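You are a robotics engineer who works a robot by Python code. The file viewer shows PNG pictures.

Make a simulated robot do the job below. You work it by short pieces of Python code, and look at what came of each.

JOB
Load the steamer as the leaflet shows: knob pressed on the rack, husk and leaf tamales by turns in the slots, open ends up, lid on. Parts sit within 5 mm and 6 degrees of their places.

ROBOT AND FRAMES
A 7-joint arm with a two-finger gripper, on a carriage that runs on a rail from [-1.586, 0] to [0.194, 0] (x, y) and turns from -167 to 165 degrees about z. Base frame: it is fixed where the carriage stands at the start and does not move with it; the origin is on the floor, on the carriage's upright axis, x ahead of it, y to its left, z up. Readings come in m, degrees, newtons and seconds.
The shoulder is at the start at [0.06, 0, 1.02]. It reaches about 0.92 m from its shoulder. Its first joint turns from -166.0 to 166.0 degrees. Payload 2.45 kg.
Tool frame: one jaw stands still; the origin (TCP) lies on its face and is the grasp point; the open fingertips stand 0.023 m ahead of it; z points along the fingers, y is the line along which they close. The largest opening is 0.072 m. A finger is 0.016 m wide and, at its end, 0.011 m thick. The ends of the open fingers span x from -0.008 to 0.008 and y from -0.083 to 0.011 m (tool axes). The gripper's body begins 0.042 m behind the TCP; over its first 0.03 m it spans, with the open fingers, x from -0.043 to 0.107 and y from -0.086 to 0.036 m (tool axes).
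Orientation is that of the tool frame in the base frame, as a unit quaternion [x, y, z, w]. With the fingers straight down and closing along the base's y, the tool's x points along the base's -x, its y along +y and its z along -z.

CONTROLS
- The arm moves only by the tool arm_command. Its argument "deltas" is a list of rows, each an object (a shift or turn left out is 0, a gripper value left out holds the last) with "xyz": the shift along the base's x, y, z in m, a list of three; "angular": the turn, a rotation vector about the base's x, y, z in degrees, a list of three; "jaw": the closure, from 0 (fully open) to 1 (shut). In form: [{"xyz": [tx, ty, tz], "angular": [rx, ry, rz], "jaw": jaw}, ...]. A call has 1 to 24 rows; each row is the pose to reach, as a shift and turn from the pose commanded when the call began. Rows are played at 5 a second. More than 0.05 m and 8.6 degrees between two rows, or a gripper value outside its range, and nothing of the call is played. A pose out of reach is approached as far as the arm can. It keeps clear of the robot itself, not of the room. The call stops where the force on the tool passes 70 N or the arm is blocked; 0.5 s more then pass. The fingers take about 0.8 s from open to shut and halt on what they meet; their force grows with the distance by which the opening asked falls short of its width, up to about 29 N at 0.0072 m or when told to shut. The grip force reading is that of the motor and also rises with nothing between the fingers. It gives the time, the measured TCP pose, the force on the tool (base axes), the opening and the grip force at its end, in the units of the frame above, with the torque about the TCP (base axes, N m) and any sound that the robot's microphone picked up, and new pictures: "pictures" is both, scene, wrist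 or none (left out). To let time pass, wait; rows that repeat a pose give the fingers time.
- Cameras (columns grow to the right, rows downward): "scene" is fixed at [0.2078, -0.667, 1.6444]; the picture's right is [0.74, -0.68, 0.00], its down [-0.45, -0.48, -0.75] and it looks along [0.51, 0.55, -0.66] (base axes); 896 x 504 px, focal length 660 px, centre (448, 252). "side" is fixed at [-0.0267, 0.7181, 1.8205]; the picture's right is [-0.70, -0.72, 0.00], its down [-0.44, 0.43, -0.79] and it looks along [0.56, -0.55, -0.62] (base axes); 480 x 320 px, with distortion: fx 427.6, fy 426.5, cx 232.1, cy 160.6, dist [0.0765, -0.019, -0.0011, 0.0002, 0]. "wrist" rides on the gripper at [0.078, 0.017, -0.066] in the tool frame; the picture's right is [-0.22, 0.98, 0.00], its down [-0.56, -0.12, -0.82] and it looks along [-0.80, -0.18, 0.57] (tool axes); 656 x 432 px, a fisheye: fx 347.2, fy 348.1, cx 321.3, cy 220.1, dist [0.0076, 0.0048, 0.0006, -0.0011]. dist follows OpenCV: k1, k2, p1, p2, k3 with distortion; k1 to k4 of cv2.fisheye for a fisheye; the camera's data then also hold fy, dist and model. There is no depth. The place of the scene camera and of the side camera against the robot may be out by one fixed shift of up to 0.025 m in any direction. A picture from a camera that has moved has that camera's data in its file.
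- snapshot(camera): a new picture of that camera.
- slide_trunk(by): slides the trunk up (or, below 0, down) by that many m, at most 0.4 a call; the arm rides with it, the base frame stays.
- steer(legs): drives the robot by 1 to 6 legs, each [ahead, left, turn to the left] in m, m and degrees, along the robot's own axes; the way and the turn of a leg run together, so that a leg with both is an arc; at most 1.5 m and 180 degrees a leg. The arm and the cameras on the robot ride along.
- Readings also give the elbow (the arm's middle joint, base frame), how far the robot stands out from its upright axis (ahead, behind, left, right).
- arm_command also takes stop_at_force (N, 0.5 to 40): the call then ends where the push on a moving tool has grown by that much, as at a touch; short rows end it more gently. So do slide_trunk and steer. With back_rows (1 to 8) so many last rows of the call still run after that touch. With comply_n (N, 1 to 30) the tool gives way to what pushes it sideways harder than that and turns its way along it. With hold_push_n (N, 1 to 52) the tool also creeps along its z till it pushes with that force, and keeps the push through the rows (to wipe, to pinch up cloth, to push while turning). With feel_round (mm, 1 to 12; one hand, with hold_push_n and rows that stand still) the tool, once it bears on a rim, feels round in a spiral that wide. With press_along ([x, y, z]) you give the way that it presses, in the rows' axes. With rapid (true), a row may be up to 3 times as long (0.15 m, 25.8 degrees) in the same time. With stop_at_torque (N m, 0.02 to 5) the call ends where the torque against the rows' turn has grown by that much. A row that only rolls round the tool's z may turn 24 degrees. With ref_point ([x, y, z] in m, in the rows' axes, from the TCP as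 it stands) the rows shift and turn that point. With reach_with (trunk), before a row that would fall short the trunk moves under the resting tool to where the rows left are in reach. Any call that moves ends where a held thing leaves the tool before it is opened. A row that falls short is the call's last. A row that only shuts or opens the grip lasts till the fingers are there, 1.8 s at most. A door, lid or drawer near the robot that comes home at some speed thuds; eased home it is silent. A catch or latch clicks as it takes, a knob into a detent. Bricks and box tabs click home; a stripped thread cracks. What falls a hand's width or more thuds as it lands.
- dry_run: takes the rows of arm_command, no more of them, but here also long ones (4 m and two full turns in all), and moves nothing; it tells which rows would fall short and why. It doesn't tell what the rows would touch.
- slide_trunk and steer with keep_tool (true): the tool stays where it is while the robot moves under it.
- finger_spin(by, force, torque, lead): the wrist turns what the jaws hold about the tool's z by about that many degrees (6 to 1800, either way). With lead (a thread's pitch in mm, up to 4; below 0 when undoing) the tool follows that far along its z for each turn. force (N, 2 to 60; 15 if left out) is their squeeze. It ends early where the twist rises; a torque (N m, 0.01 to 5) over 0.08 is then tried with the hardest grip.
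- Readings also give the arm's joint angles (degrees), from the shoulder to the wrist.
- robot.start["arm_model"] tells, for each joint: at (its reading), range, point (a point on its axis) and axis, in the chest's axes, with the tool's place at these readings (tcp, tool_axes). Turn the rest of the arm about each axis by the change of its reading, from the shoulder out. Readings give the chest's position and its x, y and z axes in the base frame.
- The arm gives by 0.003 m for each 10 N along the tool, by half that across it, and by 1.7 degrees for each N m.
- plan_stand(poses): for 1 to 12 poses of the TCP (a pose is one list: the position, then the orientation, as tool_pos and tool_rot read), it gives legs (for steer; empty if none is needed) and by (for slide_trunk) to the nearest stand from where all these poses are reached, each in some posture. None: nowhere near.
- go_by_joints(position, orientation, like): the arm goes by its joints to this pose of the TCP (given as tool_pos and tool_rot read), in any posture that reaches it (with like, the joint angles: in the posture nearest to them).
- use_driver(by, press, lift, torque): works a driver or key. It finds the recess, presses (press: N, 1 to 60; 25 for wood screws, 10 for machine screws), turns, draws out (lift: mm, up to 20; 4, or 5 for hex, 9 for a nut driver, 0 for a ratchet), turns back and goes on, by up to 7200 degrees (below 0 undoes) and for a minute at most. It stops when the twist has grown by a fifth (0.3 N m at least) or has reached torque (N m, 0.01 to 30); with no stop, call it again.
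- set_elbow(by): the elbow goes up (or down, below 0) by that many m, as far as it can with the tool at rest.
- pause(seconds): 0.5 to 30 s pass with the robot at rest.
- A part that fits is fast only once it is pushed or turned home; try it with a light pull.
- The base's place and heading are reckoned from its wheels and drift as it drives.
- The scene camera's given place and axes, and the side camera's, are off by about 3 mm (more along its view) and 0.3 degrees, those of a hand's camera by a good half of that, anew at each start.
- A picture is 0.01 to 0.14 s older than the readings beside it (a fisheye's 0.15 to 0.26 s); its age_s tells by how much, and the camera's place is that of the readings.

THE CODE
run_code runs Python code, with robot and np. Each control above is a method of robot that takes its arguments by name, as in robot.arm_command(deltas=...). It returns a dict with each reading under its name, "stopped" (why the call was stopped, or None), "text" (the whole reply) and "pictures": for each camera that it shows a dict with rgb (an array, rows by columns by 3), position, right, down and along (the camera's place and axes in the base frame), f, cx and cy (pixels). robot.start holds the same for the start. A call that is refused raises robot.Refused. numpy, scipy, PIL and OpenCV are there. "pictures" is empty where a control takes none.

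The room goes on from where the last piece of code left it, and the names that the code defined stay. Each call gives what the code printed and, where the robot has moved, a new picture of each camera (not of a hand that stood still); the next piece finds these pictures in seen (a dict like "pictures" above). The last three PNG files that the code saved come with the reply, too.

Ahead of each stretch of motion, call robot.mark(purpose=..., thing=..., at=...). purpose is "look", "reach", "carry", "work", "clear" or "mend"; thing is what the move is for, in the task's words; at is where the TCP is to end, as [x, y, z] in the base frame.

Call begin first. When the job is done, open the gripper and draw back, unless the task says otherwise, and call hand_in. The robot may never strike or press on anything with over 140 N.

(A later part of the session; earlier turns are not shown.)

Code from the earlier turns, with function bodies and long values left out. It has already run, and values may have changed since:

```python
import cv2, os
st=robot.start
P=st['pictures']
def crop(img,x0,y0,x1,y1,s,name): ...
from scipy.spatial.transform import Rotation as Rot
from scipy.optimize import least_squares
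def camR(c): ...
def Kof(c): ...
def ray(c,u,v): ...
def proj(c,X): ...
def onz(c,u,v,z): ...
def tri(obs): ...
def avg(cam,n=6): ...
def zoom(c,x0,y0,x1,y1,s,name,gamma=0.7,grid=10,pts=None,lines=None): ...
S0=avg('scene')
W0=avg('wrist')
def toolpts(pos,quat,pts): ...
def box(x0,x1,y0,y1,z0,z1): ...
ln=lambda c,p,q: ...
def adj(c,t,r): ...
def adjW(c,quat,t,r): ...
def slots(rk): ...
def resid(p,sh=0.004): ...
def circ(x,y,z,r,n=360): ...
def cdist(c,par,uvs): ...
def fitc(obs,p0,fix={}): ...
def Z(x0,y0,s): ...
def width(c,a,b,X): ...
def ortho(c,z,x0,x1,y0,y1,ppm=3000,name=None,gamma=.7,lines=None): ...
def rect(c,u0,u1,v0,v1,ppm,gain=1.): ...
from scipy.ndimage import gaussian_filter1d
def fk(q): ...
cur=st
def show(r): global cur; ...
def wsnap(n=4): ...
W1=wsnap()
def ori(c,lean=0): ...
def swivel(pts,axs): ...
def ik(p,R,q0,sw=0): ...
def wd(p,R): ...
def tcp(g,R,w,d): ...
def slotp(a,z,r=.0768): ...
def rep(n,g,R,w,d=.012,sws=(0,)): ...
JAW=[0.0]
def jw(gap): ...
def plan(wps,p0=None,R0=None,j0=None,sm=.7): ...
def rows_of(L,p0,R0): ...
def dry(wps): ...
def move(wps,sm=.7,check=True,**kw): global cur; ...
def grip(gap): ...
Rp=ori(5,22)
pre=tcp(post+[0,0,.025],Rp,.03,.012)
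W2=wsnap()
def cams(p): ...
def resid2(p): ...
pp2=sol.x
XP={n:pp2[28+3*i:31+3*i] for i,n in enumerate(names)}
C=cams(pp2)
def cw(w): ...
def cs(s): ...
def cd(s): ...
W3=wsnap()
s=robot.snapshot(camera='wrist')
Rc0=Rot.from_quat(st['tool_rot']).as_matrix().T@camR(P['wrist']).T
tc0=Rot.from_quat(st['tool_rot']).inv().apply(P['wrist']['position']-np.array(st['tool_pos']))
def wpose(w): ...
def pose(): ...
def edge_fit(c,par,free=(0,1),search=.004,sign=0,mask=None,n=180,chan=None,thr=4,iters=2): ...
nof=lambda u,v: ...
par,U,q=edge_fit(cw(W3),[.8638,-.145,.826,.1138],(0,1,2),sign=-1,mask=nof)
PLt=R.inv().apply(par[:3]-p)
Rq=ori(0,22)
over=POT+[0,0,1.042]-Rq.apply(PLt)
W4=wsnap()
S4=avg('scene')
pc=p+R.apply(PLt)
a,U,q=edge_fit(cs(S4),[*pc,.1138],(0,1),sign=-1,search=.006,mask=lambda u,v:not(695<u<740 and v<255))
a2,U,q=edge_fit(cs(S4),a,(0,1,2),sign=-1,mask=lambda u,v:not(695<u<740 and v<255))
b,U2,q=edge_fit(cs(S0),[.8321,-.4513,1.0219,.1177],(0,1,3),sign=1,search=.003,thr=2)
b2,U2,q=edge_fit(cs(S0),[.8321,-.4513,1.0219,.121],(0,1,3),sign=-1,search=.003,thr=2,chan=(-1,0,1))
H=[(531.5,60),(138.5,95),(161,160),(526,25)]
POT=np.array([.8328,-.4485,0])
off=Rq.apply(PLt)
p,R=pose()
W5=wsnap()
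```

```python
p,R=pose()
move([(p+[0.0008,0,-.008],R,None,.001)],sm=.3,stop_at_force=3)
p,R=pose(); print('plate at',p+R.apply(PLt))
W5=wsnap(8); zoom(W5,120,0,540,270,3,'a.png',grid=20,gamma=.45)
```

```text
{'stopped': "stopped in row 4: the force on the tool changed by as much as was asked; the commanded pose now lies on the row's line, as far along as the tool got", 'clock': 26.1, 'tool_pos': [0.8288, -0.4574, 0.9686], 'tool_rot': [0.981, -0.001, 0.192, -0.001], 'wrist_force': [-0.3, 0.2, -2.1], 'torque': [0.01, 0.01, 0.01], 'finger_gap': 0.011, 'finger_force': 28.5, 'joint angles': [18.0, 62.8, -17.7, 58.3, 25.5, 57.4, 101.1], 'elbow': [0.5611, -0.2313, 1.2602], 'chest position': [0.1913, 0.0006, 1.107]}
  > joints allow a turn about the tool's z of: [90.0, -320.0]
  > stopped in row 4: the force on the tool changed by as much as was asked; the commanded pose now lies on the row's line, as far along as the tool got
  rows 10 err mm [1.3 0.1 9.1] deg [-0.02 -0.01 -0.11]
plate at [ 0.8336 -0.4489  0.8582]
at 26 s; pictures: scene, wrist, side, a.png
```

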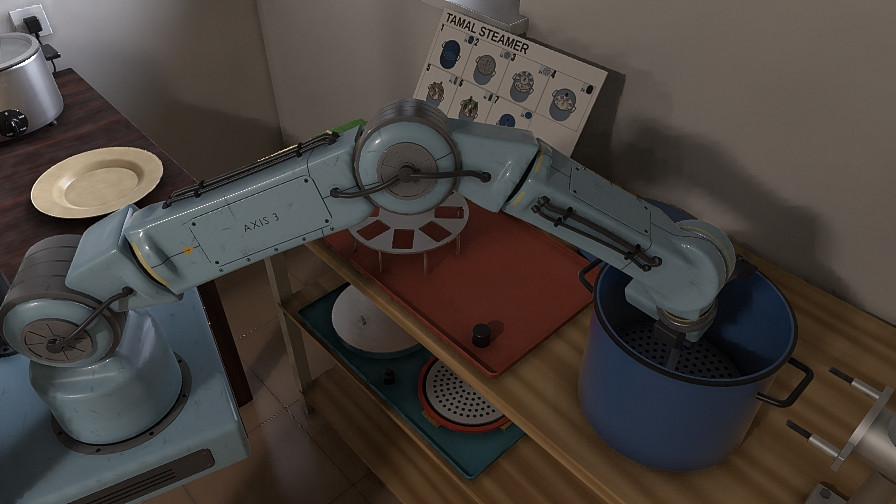

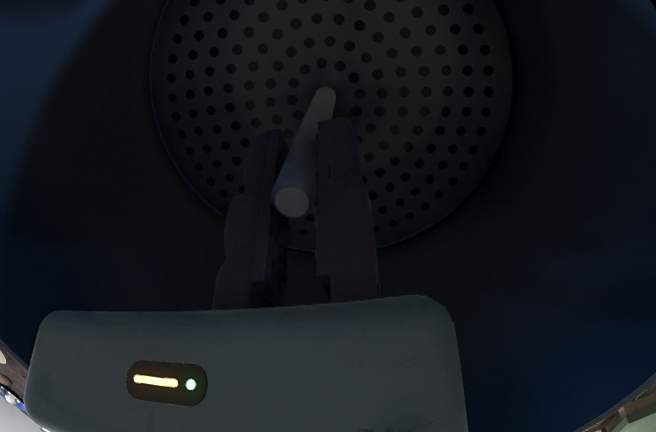

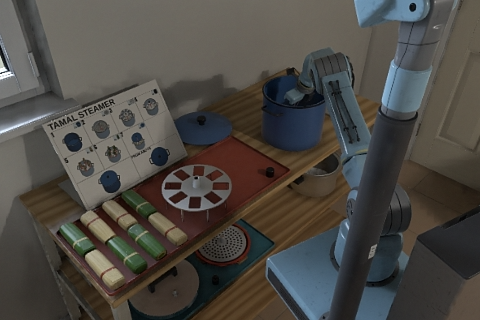

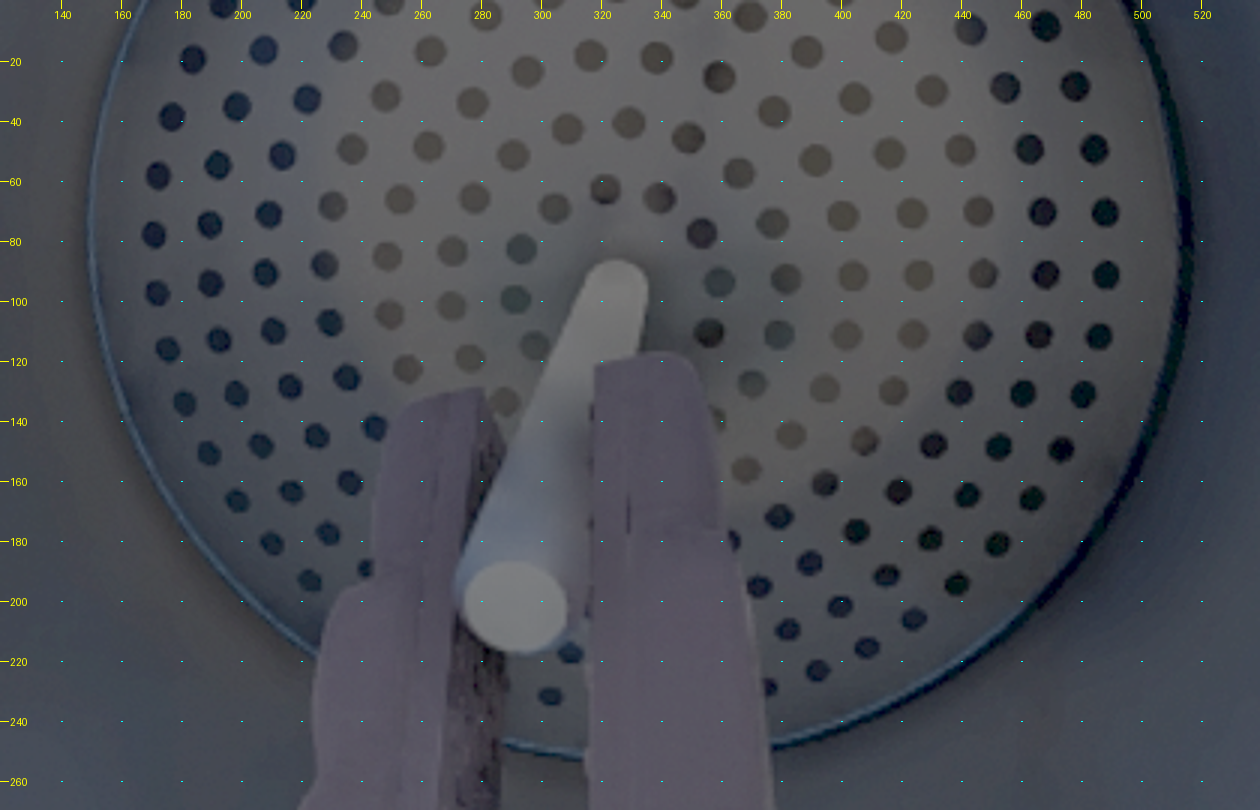

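```python
print(wpose(W1)[0]-W1['tp'])
E=np.array([-.0011,.0030,-.0016])
LOG=[(w['position'],np.array(w['tp']),wpose(w)[1]) for w in(W0,W1,W2,W3,W4,W5)]
A=np.vstack([np.c_[R.as_matrix(),np.eye(3)] for _,_,R in LOG]+[np.c_[np.eye(3)*2,np.zeros((3,3))]]); b=np.concatenate([c-t for c,t,_ in LOG]+[2*np.array([.078,.017,-.066])])
x=np.linalg.lstsq(A,b,rcond=None)[0]; print(x,(A@x-b).reshape(-1,3)*1000); TCN,EB=x[:3],x[3:]
def pose():
    w=robot.snapshot(camera='wrist')['pictures']['wrist']
    R=Rot.concatenate([wpose(w)[1],Rot.from_quat(cur['tool_rot'])]).mean(weights=[.3,.7])
    return .6*np.array(cur['tool_pos'])+.4*(w['position']-R.apply(TCN)-EB)+E,R
def wsnap(n=4):
    w=avg('wrist',n); p,R=pose(); w['position']=p+R.apply(tc0); M=R.as_matrix()@Rc0
    w['right'],w['down'],w['along']=M.T; w['quat']=R.as_quat(); w['tp']=p; return cw(w)
robot.mark(purpose='clear',thing='steamer plate',at=[.82,-.44,1.08])
p,R=pose(); Prel=(p,R); print('plate',p+R.apply(PLt))
JAW[0]=jw(.036); show(robot.arm_command(deltas=[{'jaw':jw(.014),'xyz':[0,0,-.0005]},{'jaw':jw(.024),'xyz':[0,0,-.0005]},{'jaw':jw(.036),'xyz':[0,-.002,0]},{'xyz':[0,-.005,.004]},{'xyz':[0,-.008,.012]}]))
W6=wsnap(8); zoom(W6,120,0,540,270,3,'a.png',grid=20,gamma=.45)
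```

```text
[ 0.0013  0.0004 -0.0004]
[ 0.0779  0.0171 -0.066  -0.      0.0016 -0.0005] [[ 0.7916  0.293  -0.6329]
 [-0.8969 -0.3231 -0.2072]
 [ 0.5498  1.0308 -0.5499]
 [-0.5055  0.6027  0.4108]
 [ 0.4469 -1.3298  0.5131]
 [-0.3859 -0.2735  0.466 ]
 [-0.2656  0.1356 -0.0762]]
plate [ 0.8327 -0.4489  0.8579]
{'stopped': None, 'clock': 27.8, 'tool_pos': [0.8276, -0.4657, 0.9818], 'tool_rot': [0.981, -0.001, 0.192, -0.001], 'wrist_force': [-1.3, 0.1, 0.2], 'torque': [-0.03, -0.01, 0.06], 'finger_gap': 0.0359, 'finger_force': 0.2, 'joint angles': [18.5, 62.8, -18.4, 56.1, 24.2, 60.1, 101.1], 'elbow': [0.5548, -0.2379, 1.2605], 'chest position': [0.1912, 0.0006, 1.1071]}
  > joints allow a turn about the tool's z of: [80.0, -310.0]
at 28 s; pictures: scene, wrist, side, a.png
```

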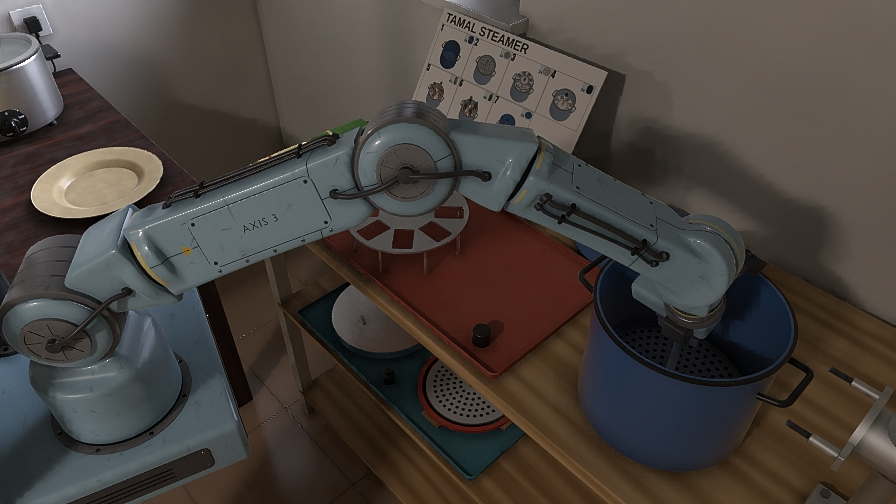

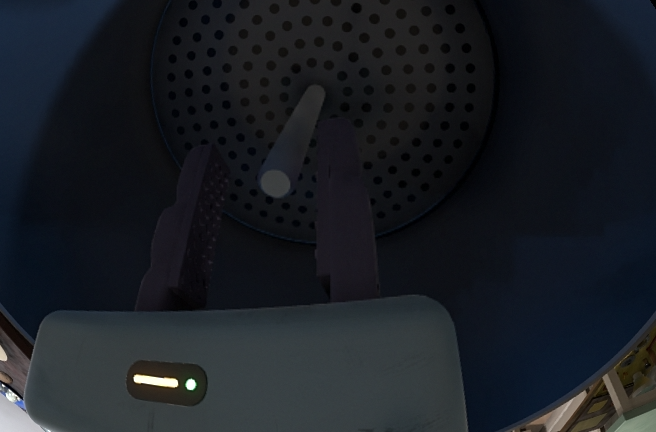

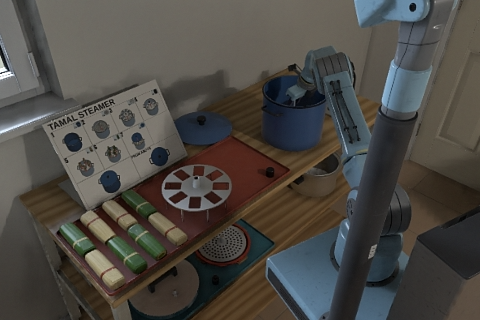

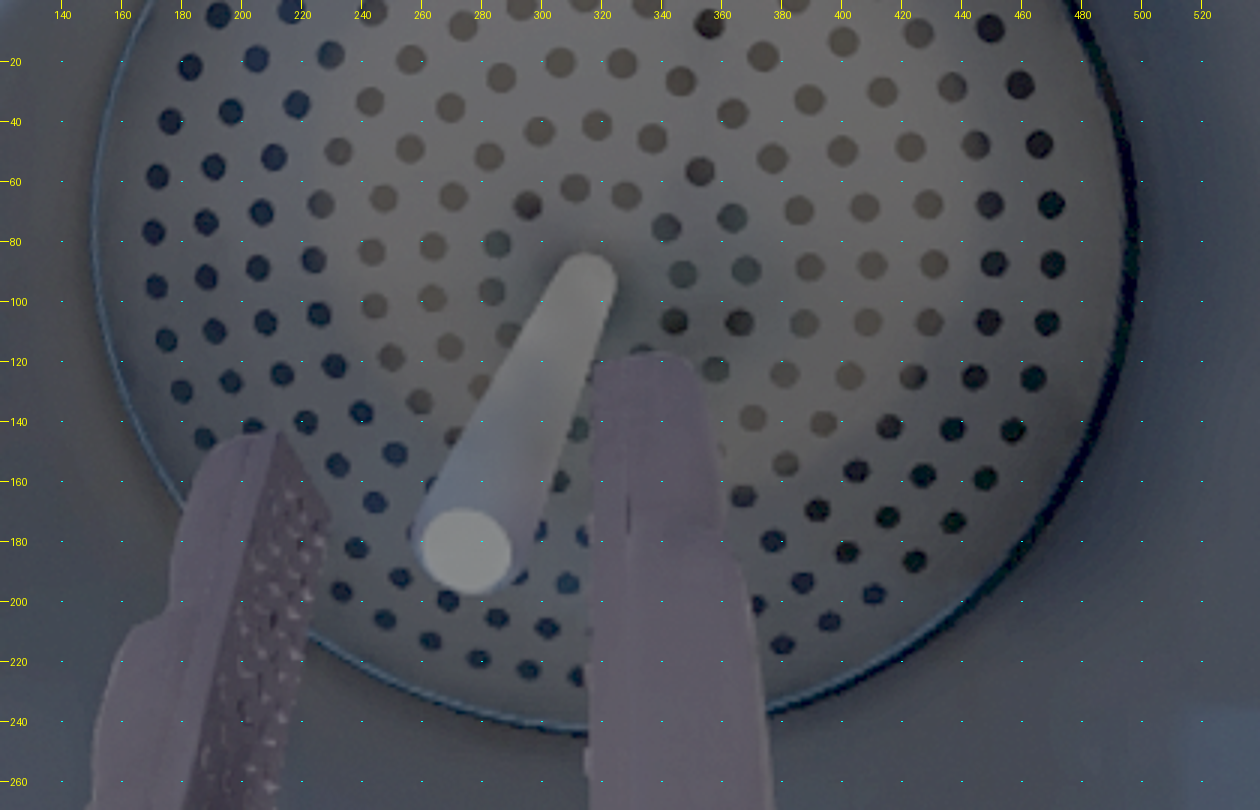

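```python
print('post top',onz(W6,275,183.3,.978),onz(cw(W5),291.3,202,.979))
Rr=ori(45,22); hub=np.array([.7937,.0760,.9225])
p,R=pose(); pre=tcp(hub+[0,0,.025],Rr,.036,.010)
robot.mark(purpose='reach',thing='rack',at=list(tcp(hub-[0,0,.013],Rr,.025,.010)))
move([(p+[0,0,.075],R,.042,.03),([.82,-.38,1.085],ori(5,22),.044),([.80,-.2,1.07],ori(22,22)),(pre+[0,-.03,.035],Rr),(pre,Rr,None,.02)])
W7=wsnap(); rk=pp2[21:28].copy()
zoom(W7,0,0,656,330,2,'a.png',grid=20,lines=[proj(W7,s[[0,1,2,3,0]]) for s in slots(rk)]+[proj(W7,circ(*hub,.012))])
```

```text
post top [ 0.8306 -0.4494  0.978 ] [ 0.8329 -0.449   0.979 ]
{'stopped': None, 'clock': 32.0, 'tool_pos': [0.8065, 0.0582, 0.9573], 'tool_rot': [0.908, 0.374, 0.176, -0.071], 'wrist_force': [-0.3, -0.1, 0.3], 'torque': [-0.03, -0.03, -0.01], 'finger_gap': 0.042, 'finger_force': 0.0, 'joint angles': [-17.7, 42.8, 0.8, 104.9, 36.4, 23.8, 93.7], 'elbow': [0.5528, -0.0007, 1.3773], 'chest position': [0.1913, 0.0007, 1.1066]}
  > joints allow a turn about the tool's z of: [110.0, -350.0]
  rows 20 err mm [ 1.8  0.6 -1.5] deg [-0.19 -0.06 -0.21]
at 32 s; pictures: scene, wrist, side, a.png
```

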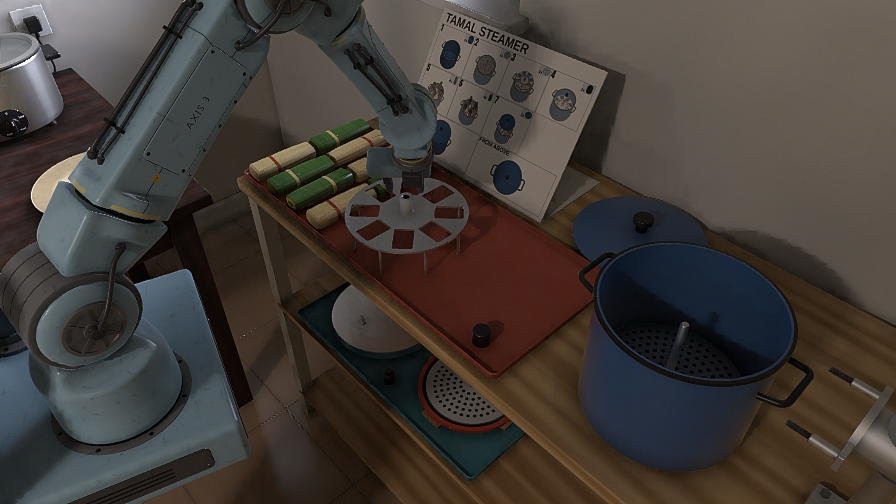

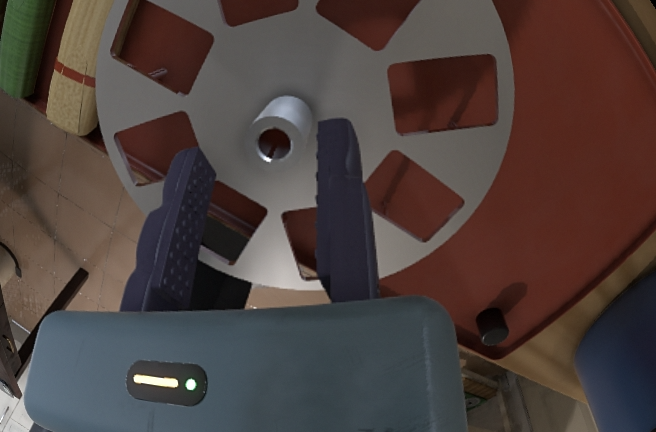

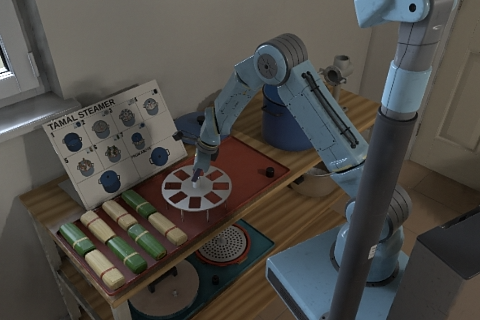

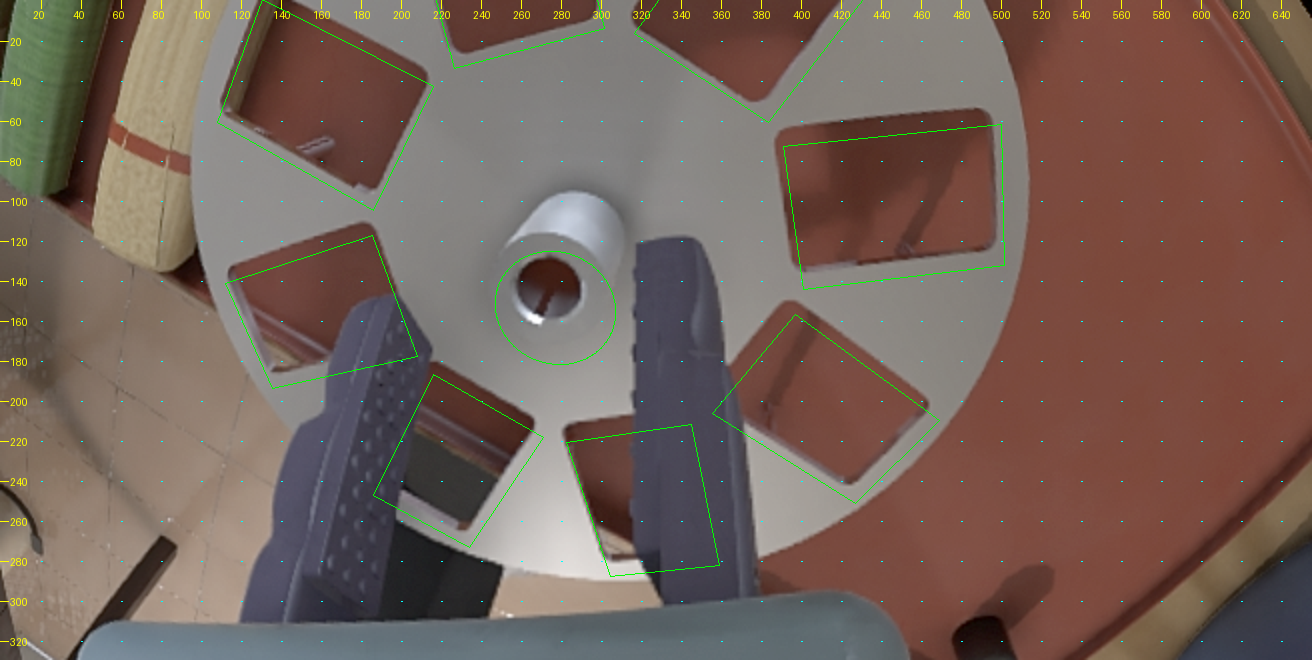

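```python
w=robot.snapshot(camera='wrist')['pictures']['wrist']; print(cur['tool_pos'],wpose(w)[0],w['position']-wpose(w)[1].apply(TCN),pre,np.degrees((wpose(w)[1]*Rr.inv()).as_rotvec()),np.degrees((Rot.from_quat(cur['tool_rot'])*Rr.inv()).as_rotvec()))
nof=lambda u,v: not(v>292 or (115<u<220 and v>140) or (310<u<385 and v>110))
for r_ in(.1125,.1138):
    a,U,q=edge_fit(W7,[.796,.08,.889,r_],(0,1,2),mask=nof,search=.005); print(a,q)
print(edge_fit(C['W2'],[.7937,.076,.889,.1125],(0,1,3),search=.004,sign=-1)[::2])
print(onz(W7,273.8,144,.9225),onz(W7,492,333,.8487),XP['knob_top'])
S7=avg('scene'); D7=avg('side'); p,R=pose()
def fing(gap): return box(-.008,.008,0.001,.011,-.042,.023)+box(-.008,.008,-gap-.011,-gap-.001,-.042,.023)
def fl(c,p,R): return [proj(c,p+R.apply(L)) for L in fing(cur['finger_gap'])]
zoom(S7,360,130,460,220,10,'a.png',lines=fl(C['S'],p,R)); zoom(D7,170,130,240,195,14,'b.png',lines=fl(C['D'],p,R))
zoom(S7,640,300,740,390,10,'c.png',pts=proj(C['S'],[[.8325,-.449,.978]]))
```

```text
[0.8065, 0.0582, 0.9573] [0.8055 0.0603 0.9553] [0.807  0.0598 0.9557] [0.8038 0.0606 0.9568] [-0.1622 -0.1484 -0.101 ] [-0.1979 -0.0214 -0.2572]
[0.7947 0.0791 0.8849 0.1125] (73, 70, np.float64(0.02))
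[0.7941 0.0791 0.883  0.1138] (72, 69, np.float64(0.07))
(array([0.7931, 0.0764, 0.889 , 0.1127]), (93, 68, np.float64(0.21)))
[0.7969 0.0792 0.9225] [ 0.722  -0.1792  0.8487] [ 0.7162 -0.195   0.8487]
at 32 s; pictures: a.png, b.png, c.png
```

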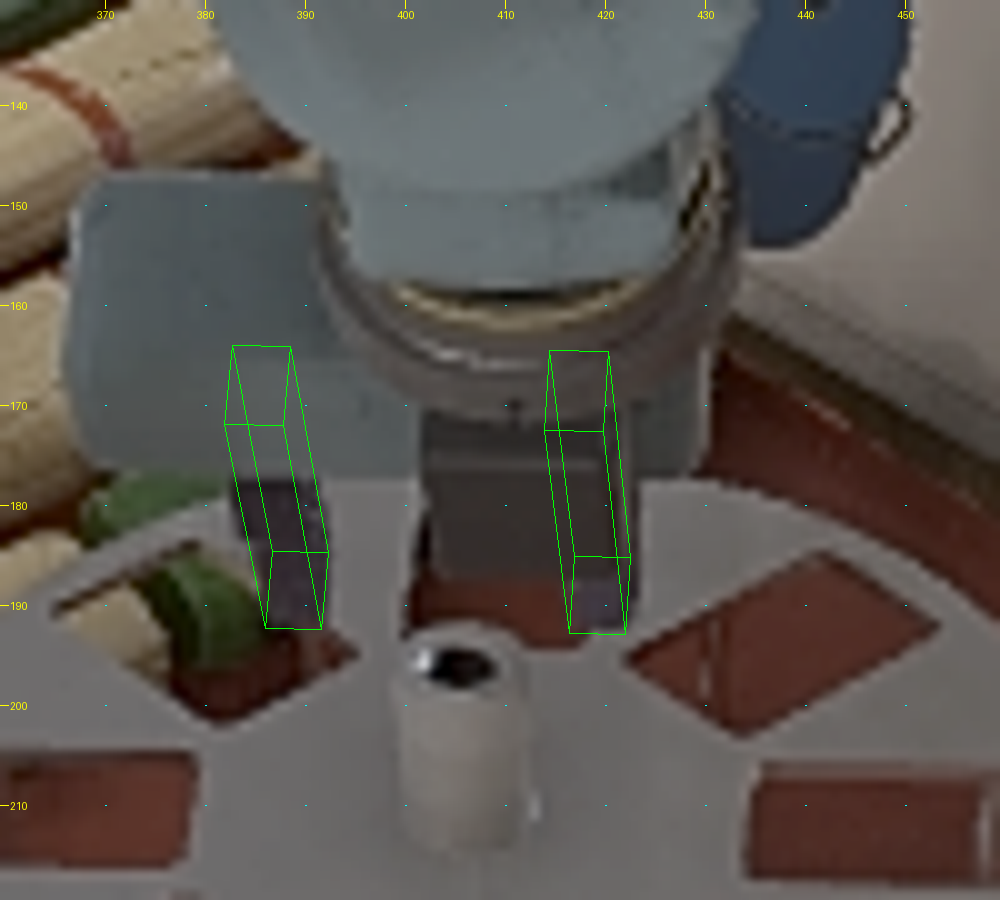

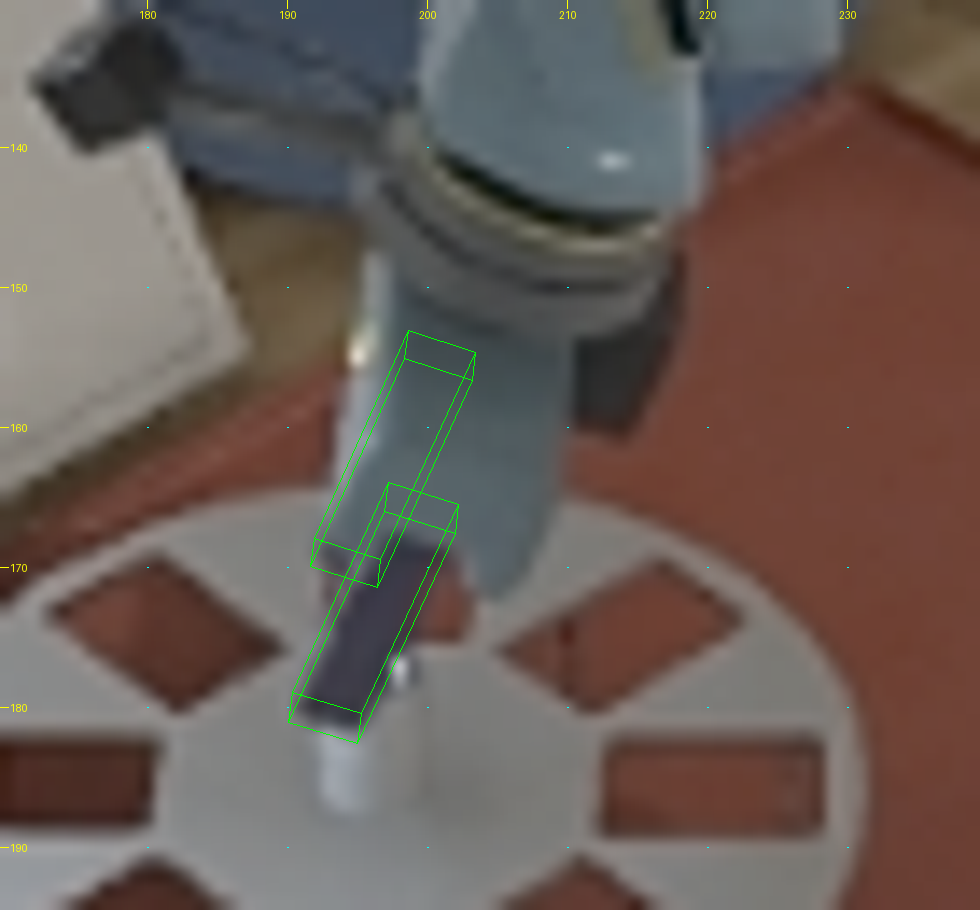

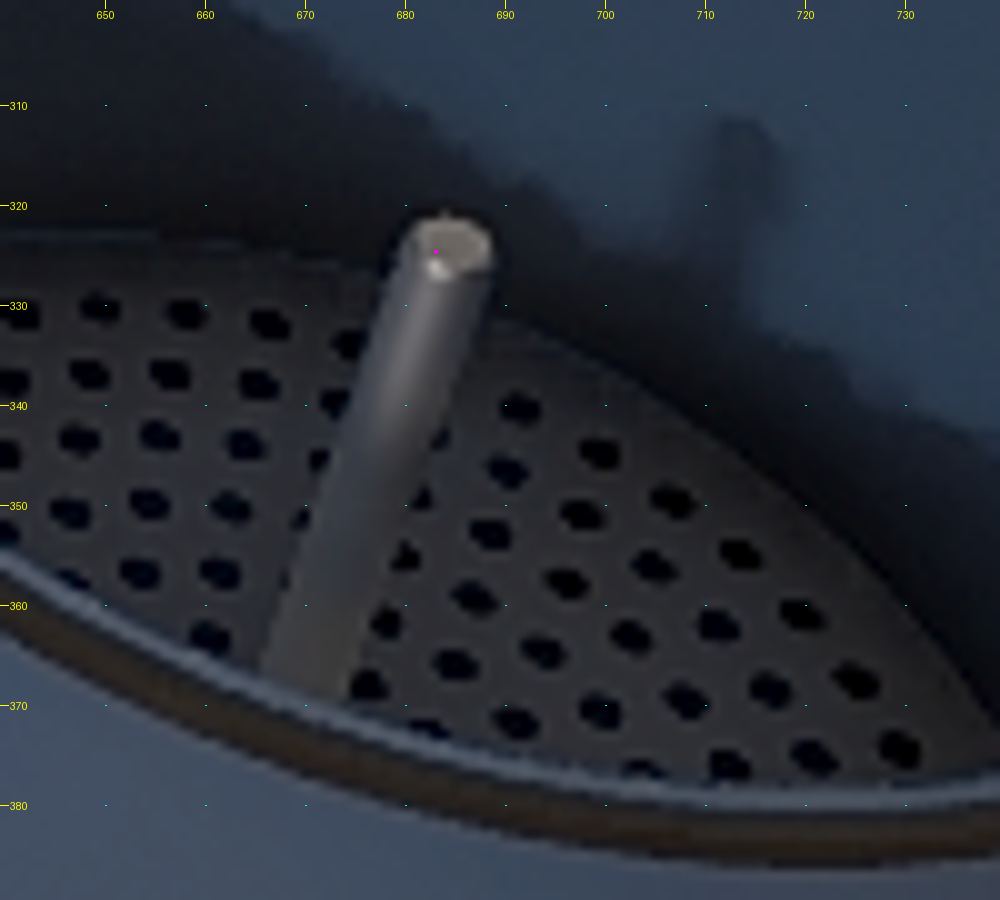

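```python
hg=np.array([.7953,.0789,.9065])
move([(tcp(hg+[0,0,.012],Rr,.032,.010),Rr,.042,.02),(tcp(hg,Rr,.0255,.010),Rr,.036,.008)])
grip(0)
W8=wsnap(); zoom(W8,0,0,656,330,2,'a.png',grid=20)
nof=lambda u,v: not(v>292 or (150<u<260 and v>130) or (310<u<385 and v>110))
a,U,q=edge_fit(W8,[.7953,.0789,.885,.1127],(0,1,2),mask=nof,search=.004); print(a,q)
zoom(W8,200,110,380,270,6,'b.png')
```

```text
{'stopped': None, 'clock': 33.9, 'tool_pos': [0.8027, 0.0633, 0.9169], 'tool_rot': [0.907, 0.377, 0.174, -0.075], 'wrist_force': [0.7, -0.2, -0.4], 'torque': [-0.04, 0.01, -0.02], 'finger_gap': 0.0361, 'finger_force': 0.2, 'joint angles': [-15.1, 47.2, 5.1, 105.4, 40.2, 18.2, 90.9], 'elbow': [0.5724, -0.0137, 1.3583], 'chest position': [0.1912, 0.0006, 1.1066]}
  > joints allow a turn about the tool's z of: [110.0, -360.0]
  rows 6 err mm [-0.5 -1.  -0.6] deg [0.09 0.26 0.21]
{'stopped': None, 'clock': 34.7, 'tool_pos': [0.8027, 0.0634, 0.917], 'tool_rot': [0.906, 0.378, 0.174, -0.075], 'wrist_force': [-0.6, -1.3, 0.9], 'torque': [-0.15, 0.01, -0.01], 'finger_gap': 0.023, 'finger_force': 28.5, 'joint angles': [-15.1, 47.1, 5.2, 105.5, 40.3, 18.0, 90.9], 'elbow': [0.5724, -0.0137, 1.3583], 'chest position': [0.1911, 0.0007, 1.1066]}
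  > mean force: [-0.05, 0.17, 0.24]
  > joints allow a turn about the tool's z of: [110.0, -360.0]
[0.7947 0.0758 0.8873 0.1127] (66, 62, np.float64(0.07))
at 35 s; pictures: scene, wrist, side, a.png, b.png
```

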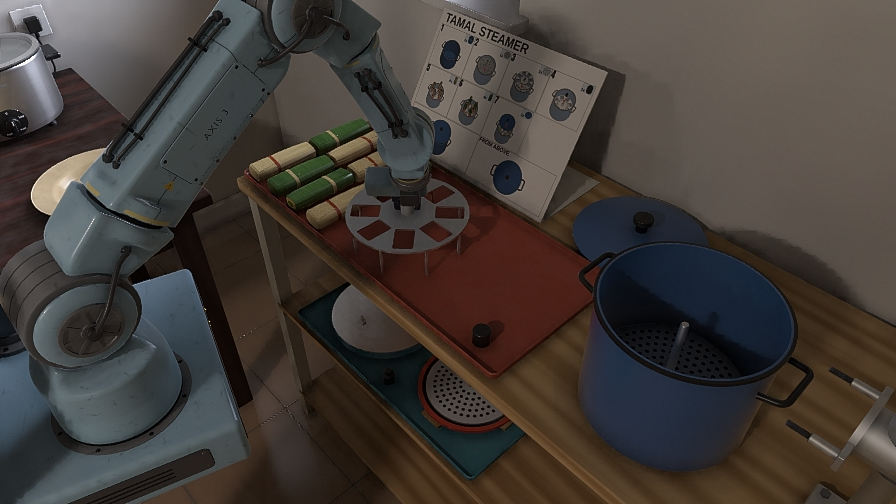

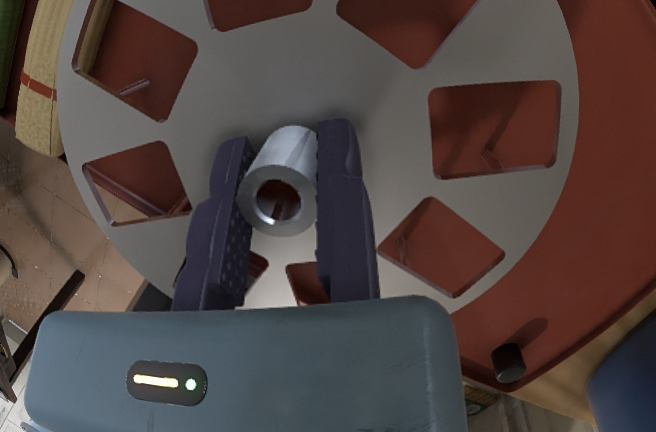

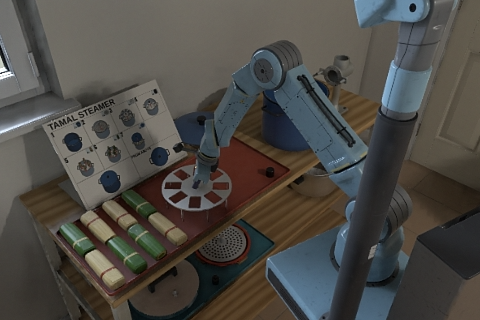

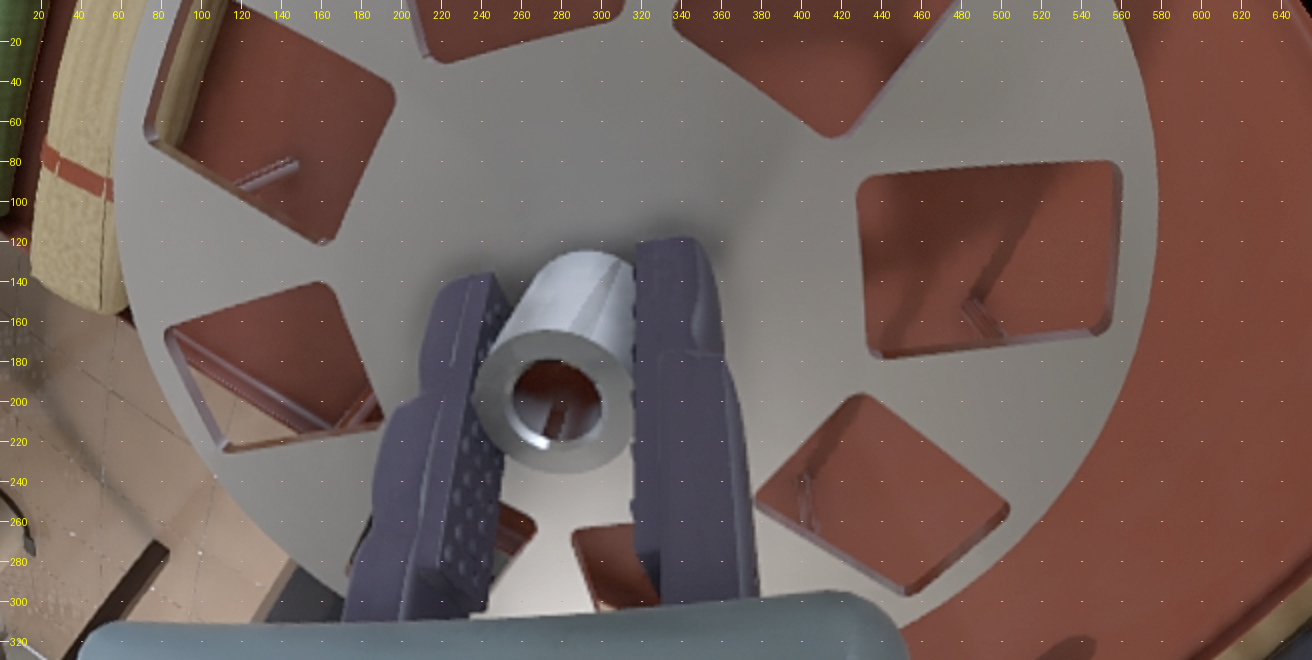

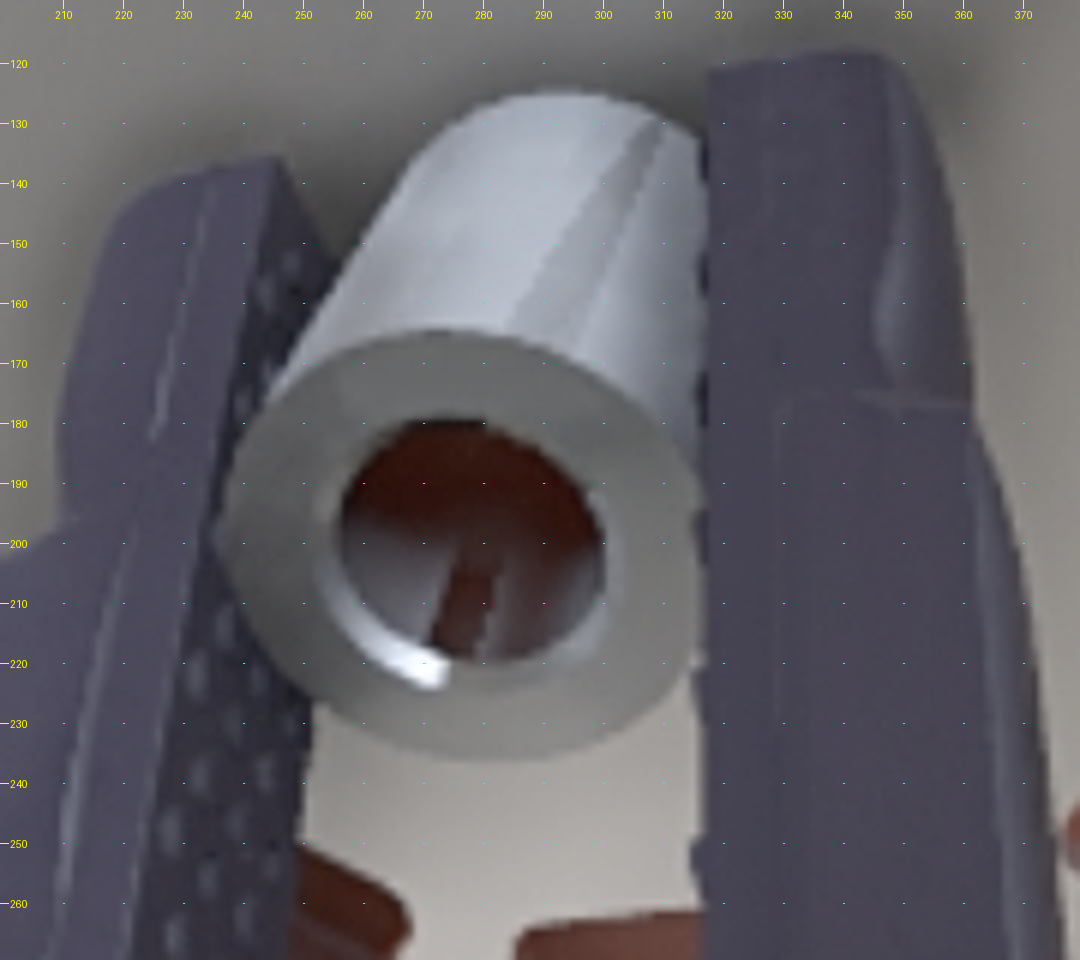

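```python
p,R=pose(); RKt=R.inv().apply(a[:3]-p); RKR=R.inv()
h,U,q=edge_fit(W8,[*onz(W8,277.5,200.3,a[2]+.0333),.012],(0,1,2),search=.001,thr=2); print(h,q,'rack in tool',RKt,R.inv().apply(h[:3]-p))
_plan=plan
def plan(wps,p0=None,R0=None,j0=None,sm=.7):
    L=_plan(wps,p0,R0,j0,sm)
    if sm>=.7 and len(L)>3:   # soft landing
        (pa,Ra,ja),(pb,Rb,jb)=L[-3],L[-1]; d=(Ra*Rb.inv()).as_rotvec()
        L=L[:-2]+[(pb+(pa-pb)*f,Rot.from_rotvec(d*f)*Rb,jb) for f in(.25,.03,0)]
    return L
Rk=Rot.from_euler('z',-44.8,degrees=True)*R; off=Rk.apply(RKt)
PC=np.array([.8325,-.4491,0])
robot.mark(purpose='carry',thing='rack',at=list(PC+[0,0,.9225]-off))
move([(p+[0,0,.03],R,None,.02),(p+[0,-.03,.15],ori(38,22),None,.035),([.81,-.16,1.135],ori(20,22),None,.04),(PC+[0,.02,1.105]-off,Rk,None,.04),(PC+[0,0,1.097]-off,Rk,None,.012)])
W9=wsnap(); S9=cs(avg('scene')); p,R=pose(); rc=p+R.apply(RKt); print('rack',rc)
print('scene',edge_fit(S9,[*rc,.1127],(0,1),search=.005,sign=-1)[::2])
zoom(W9,0,0,656,330,2,'a.png',grid=20,gamma=.55,lines=[proj(W9,circ(*rc,.1127)),proj(W9,circ(.8325,-.4503,1.019,.117))])
```

```text
[0.7952 0.076  0.922  0.012 ] (178, 152, np.float64(0.12)) rack in tool [-0.0087 -0.011   0.0265] [ 0.0047 -0.0109 -0.0055]
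{'stopped': None, 'clock': 39.4, 'tool_pos': [0.8316, -0.4631, 1.1272], 'tool_rot': [0.982, 0.003, 0.191, -0.001], 'wrist_force': [-0.7, -0.5, -2.2], 'torque': [-0.01, -0.01, 0.03], 'finger_gap': 0.023, 'finger_force': 28.7, 'joint angles': [17.5, 57.0, -25.0, 43.1, 15.2, 82.2, 102.2], 'elbow': [0.5421, -0.2229, 1.2973], 'chest position': [0.1913, 0.0005, 1.107]}
  > joints allow a turn about the tool's z of: [80.0, -300.0]
  rows 23 err mm [-1.   0.3  0.5] deg [-0.15 -0.15 -0.21]
rack [ 0.8316 -0.4488  1.0974]
scene (array([ 0.8324, -0.4518,  1.0974,  0.1127]), (150, 60, np.float64(0.68)))
at 39 s; pictures: scene, wrist, side, a.png
```

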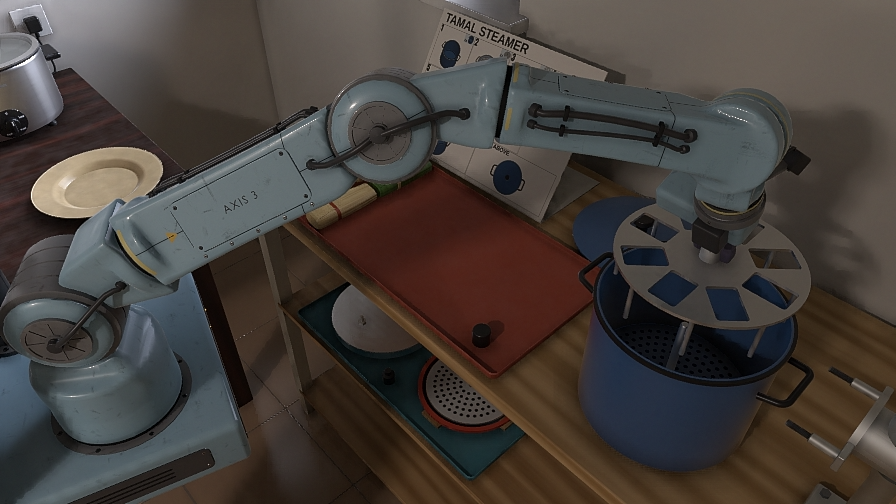

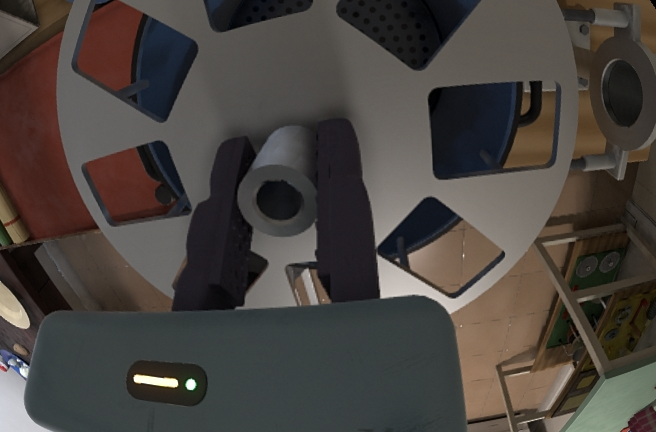

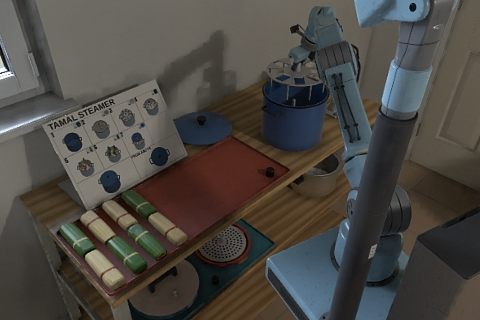

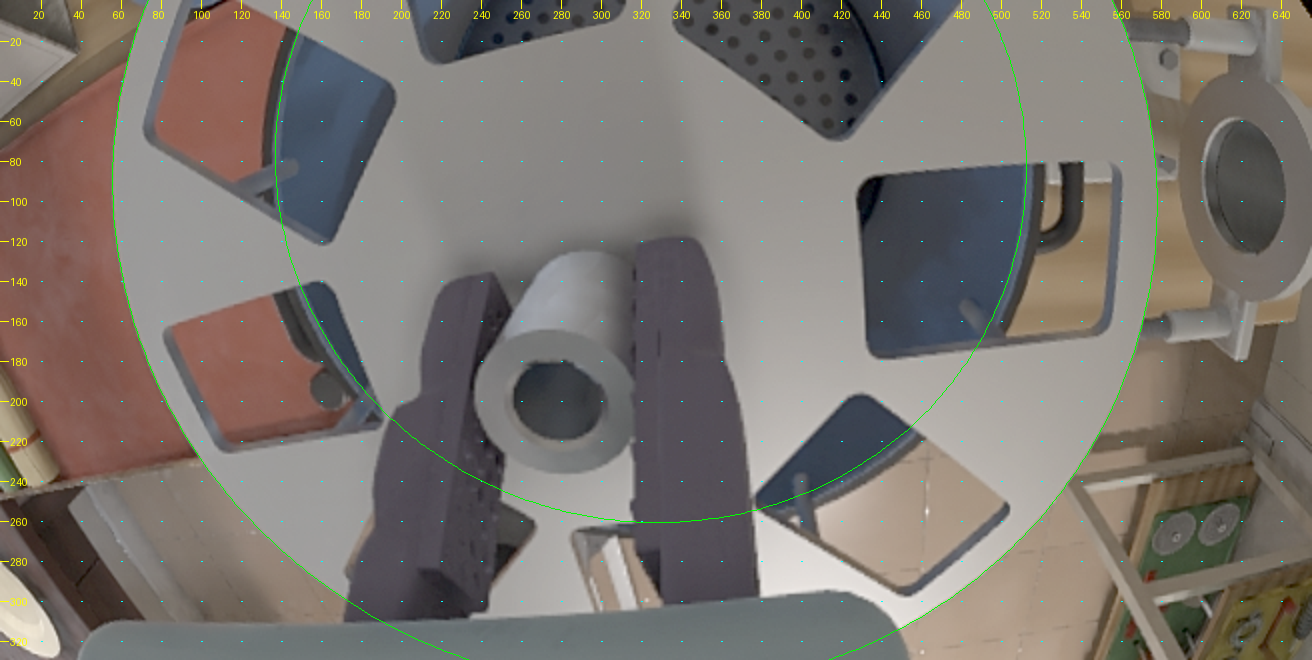

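```python
PC=np.array([.8326,-.4490,0])
move([(PC+[0,0,1.032]-off,Rk,None,.018)],sm=.5)
r=move([(PC+[0,0,.915]-off,Rk,None,.006)],sm=.3,stop_at_force=4)
p,R=pose(); print('rack',p+R.apply(RKt))
W10=wsnap(); zoom(W10,0,0,656,330,2,'a.png',grid=20,gamma=.5)
```

```text
{'stopped': None, 'clock': 40.9, 'tool_pos': [0.8317, -0.4635, 1.0621], 'tool_rot': [0.982, 0.003, 0.191, -0.001], 'wrist_force': [-0.1, -0.5, -2.5], 'torque': [-0.03, 0.02, -0.02], 'finger_gap': 0.023, 'finger_force': 29.3, 'joint angles': [17.0, 59.0, -23.3, 50.4, 20.2, 71.8, 101.6], 'elbow': [0.5521, -0.2238, 1.2852], 'chest position': [0.1912, 0.0006, 1.107]}
  > joints allow a turn about the tool's z of: [80.0, -300.0]
  rows 6 err mm [-0.1 -0.4 -0. ] deg [-0.16 -0.19 -0.23]
{'stopped': "stopped in row 9: the force on the tool changed by as much as was asked; the commanded pose now lies on the row's line, as far along as the tool got", 'clock': 43.5, 'tool_pos': [0.8331, -0.4637, 1.0216], 'tool_rot': [0.982, 0.006, 0.187, -0.004], 'wrist_force': [0.6, -0.7, -2.4], 'torque': [0.02, -0.01, -0.03], 'finger_gap': 0.023, 'finger_force': 29.2, 'joint angles': [17.2, 61.4, -22.2, 52.2, 22.4, 67.7, 100.7], 'elbow': [0.556, -0.2314, 1.27], 'chest position': [0.1914, 0.0004, 1.1069]}
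  > joints allow a turn about the tool's z of: [80.0, -310.0]
  > stopped in row 9: the force on the tool changed by as much as was asked; the commanded pose now lies on the row's line, as far along as the tool got
  rows 21 err mm [ 1.1 -0.6 77.3] deg [0.12 0.26 0.21]
rack [ 0.8336 -0.4496  0.9923]
at 44 s; pictures: scene, wrist, side, a.png
```

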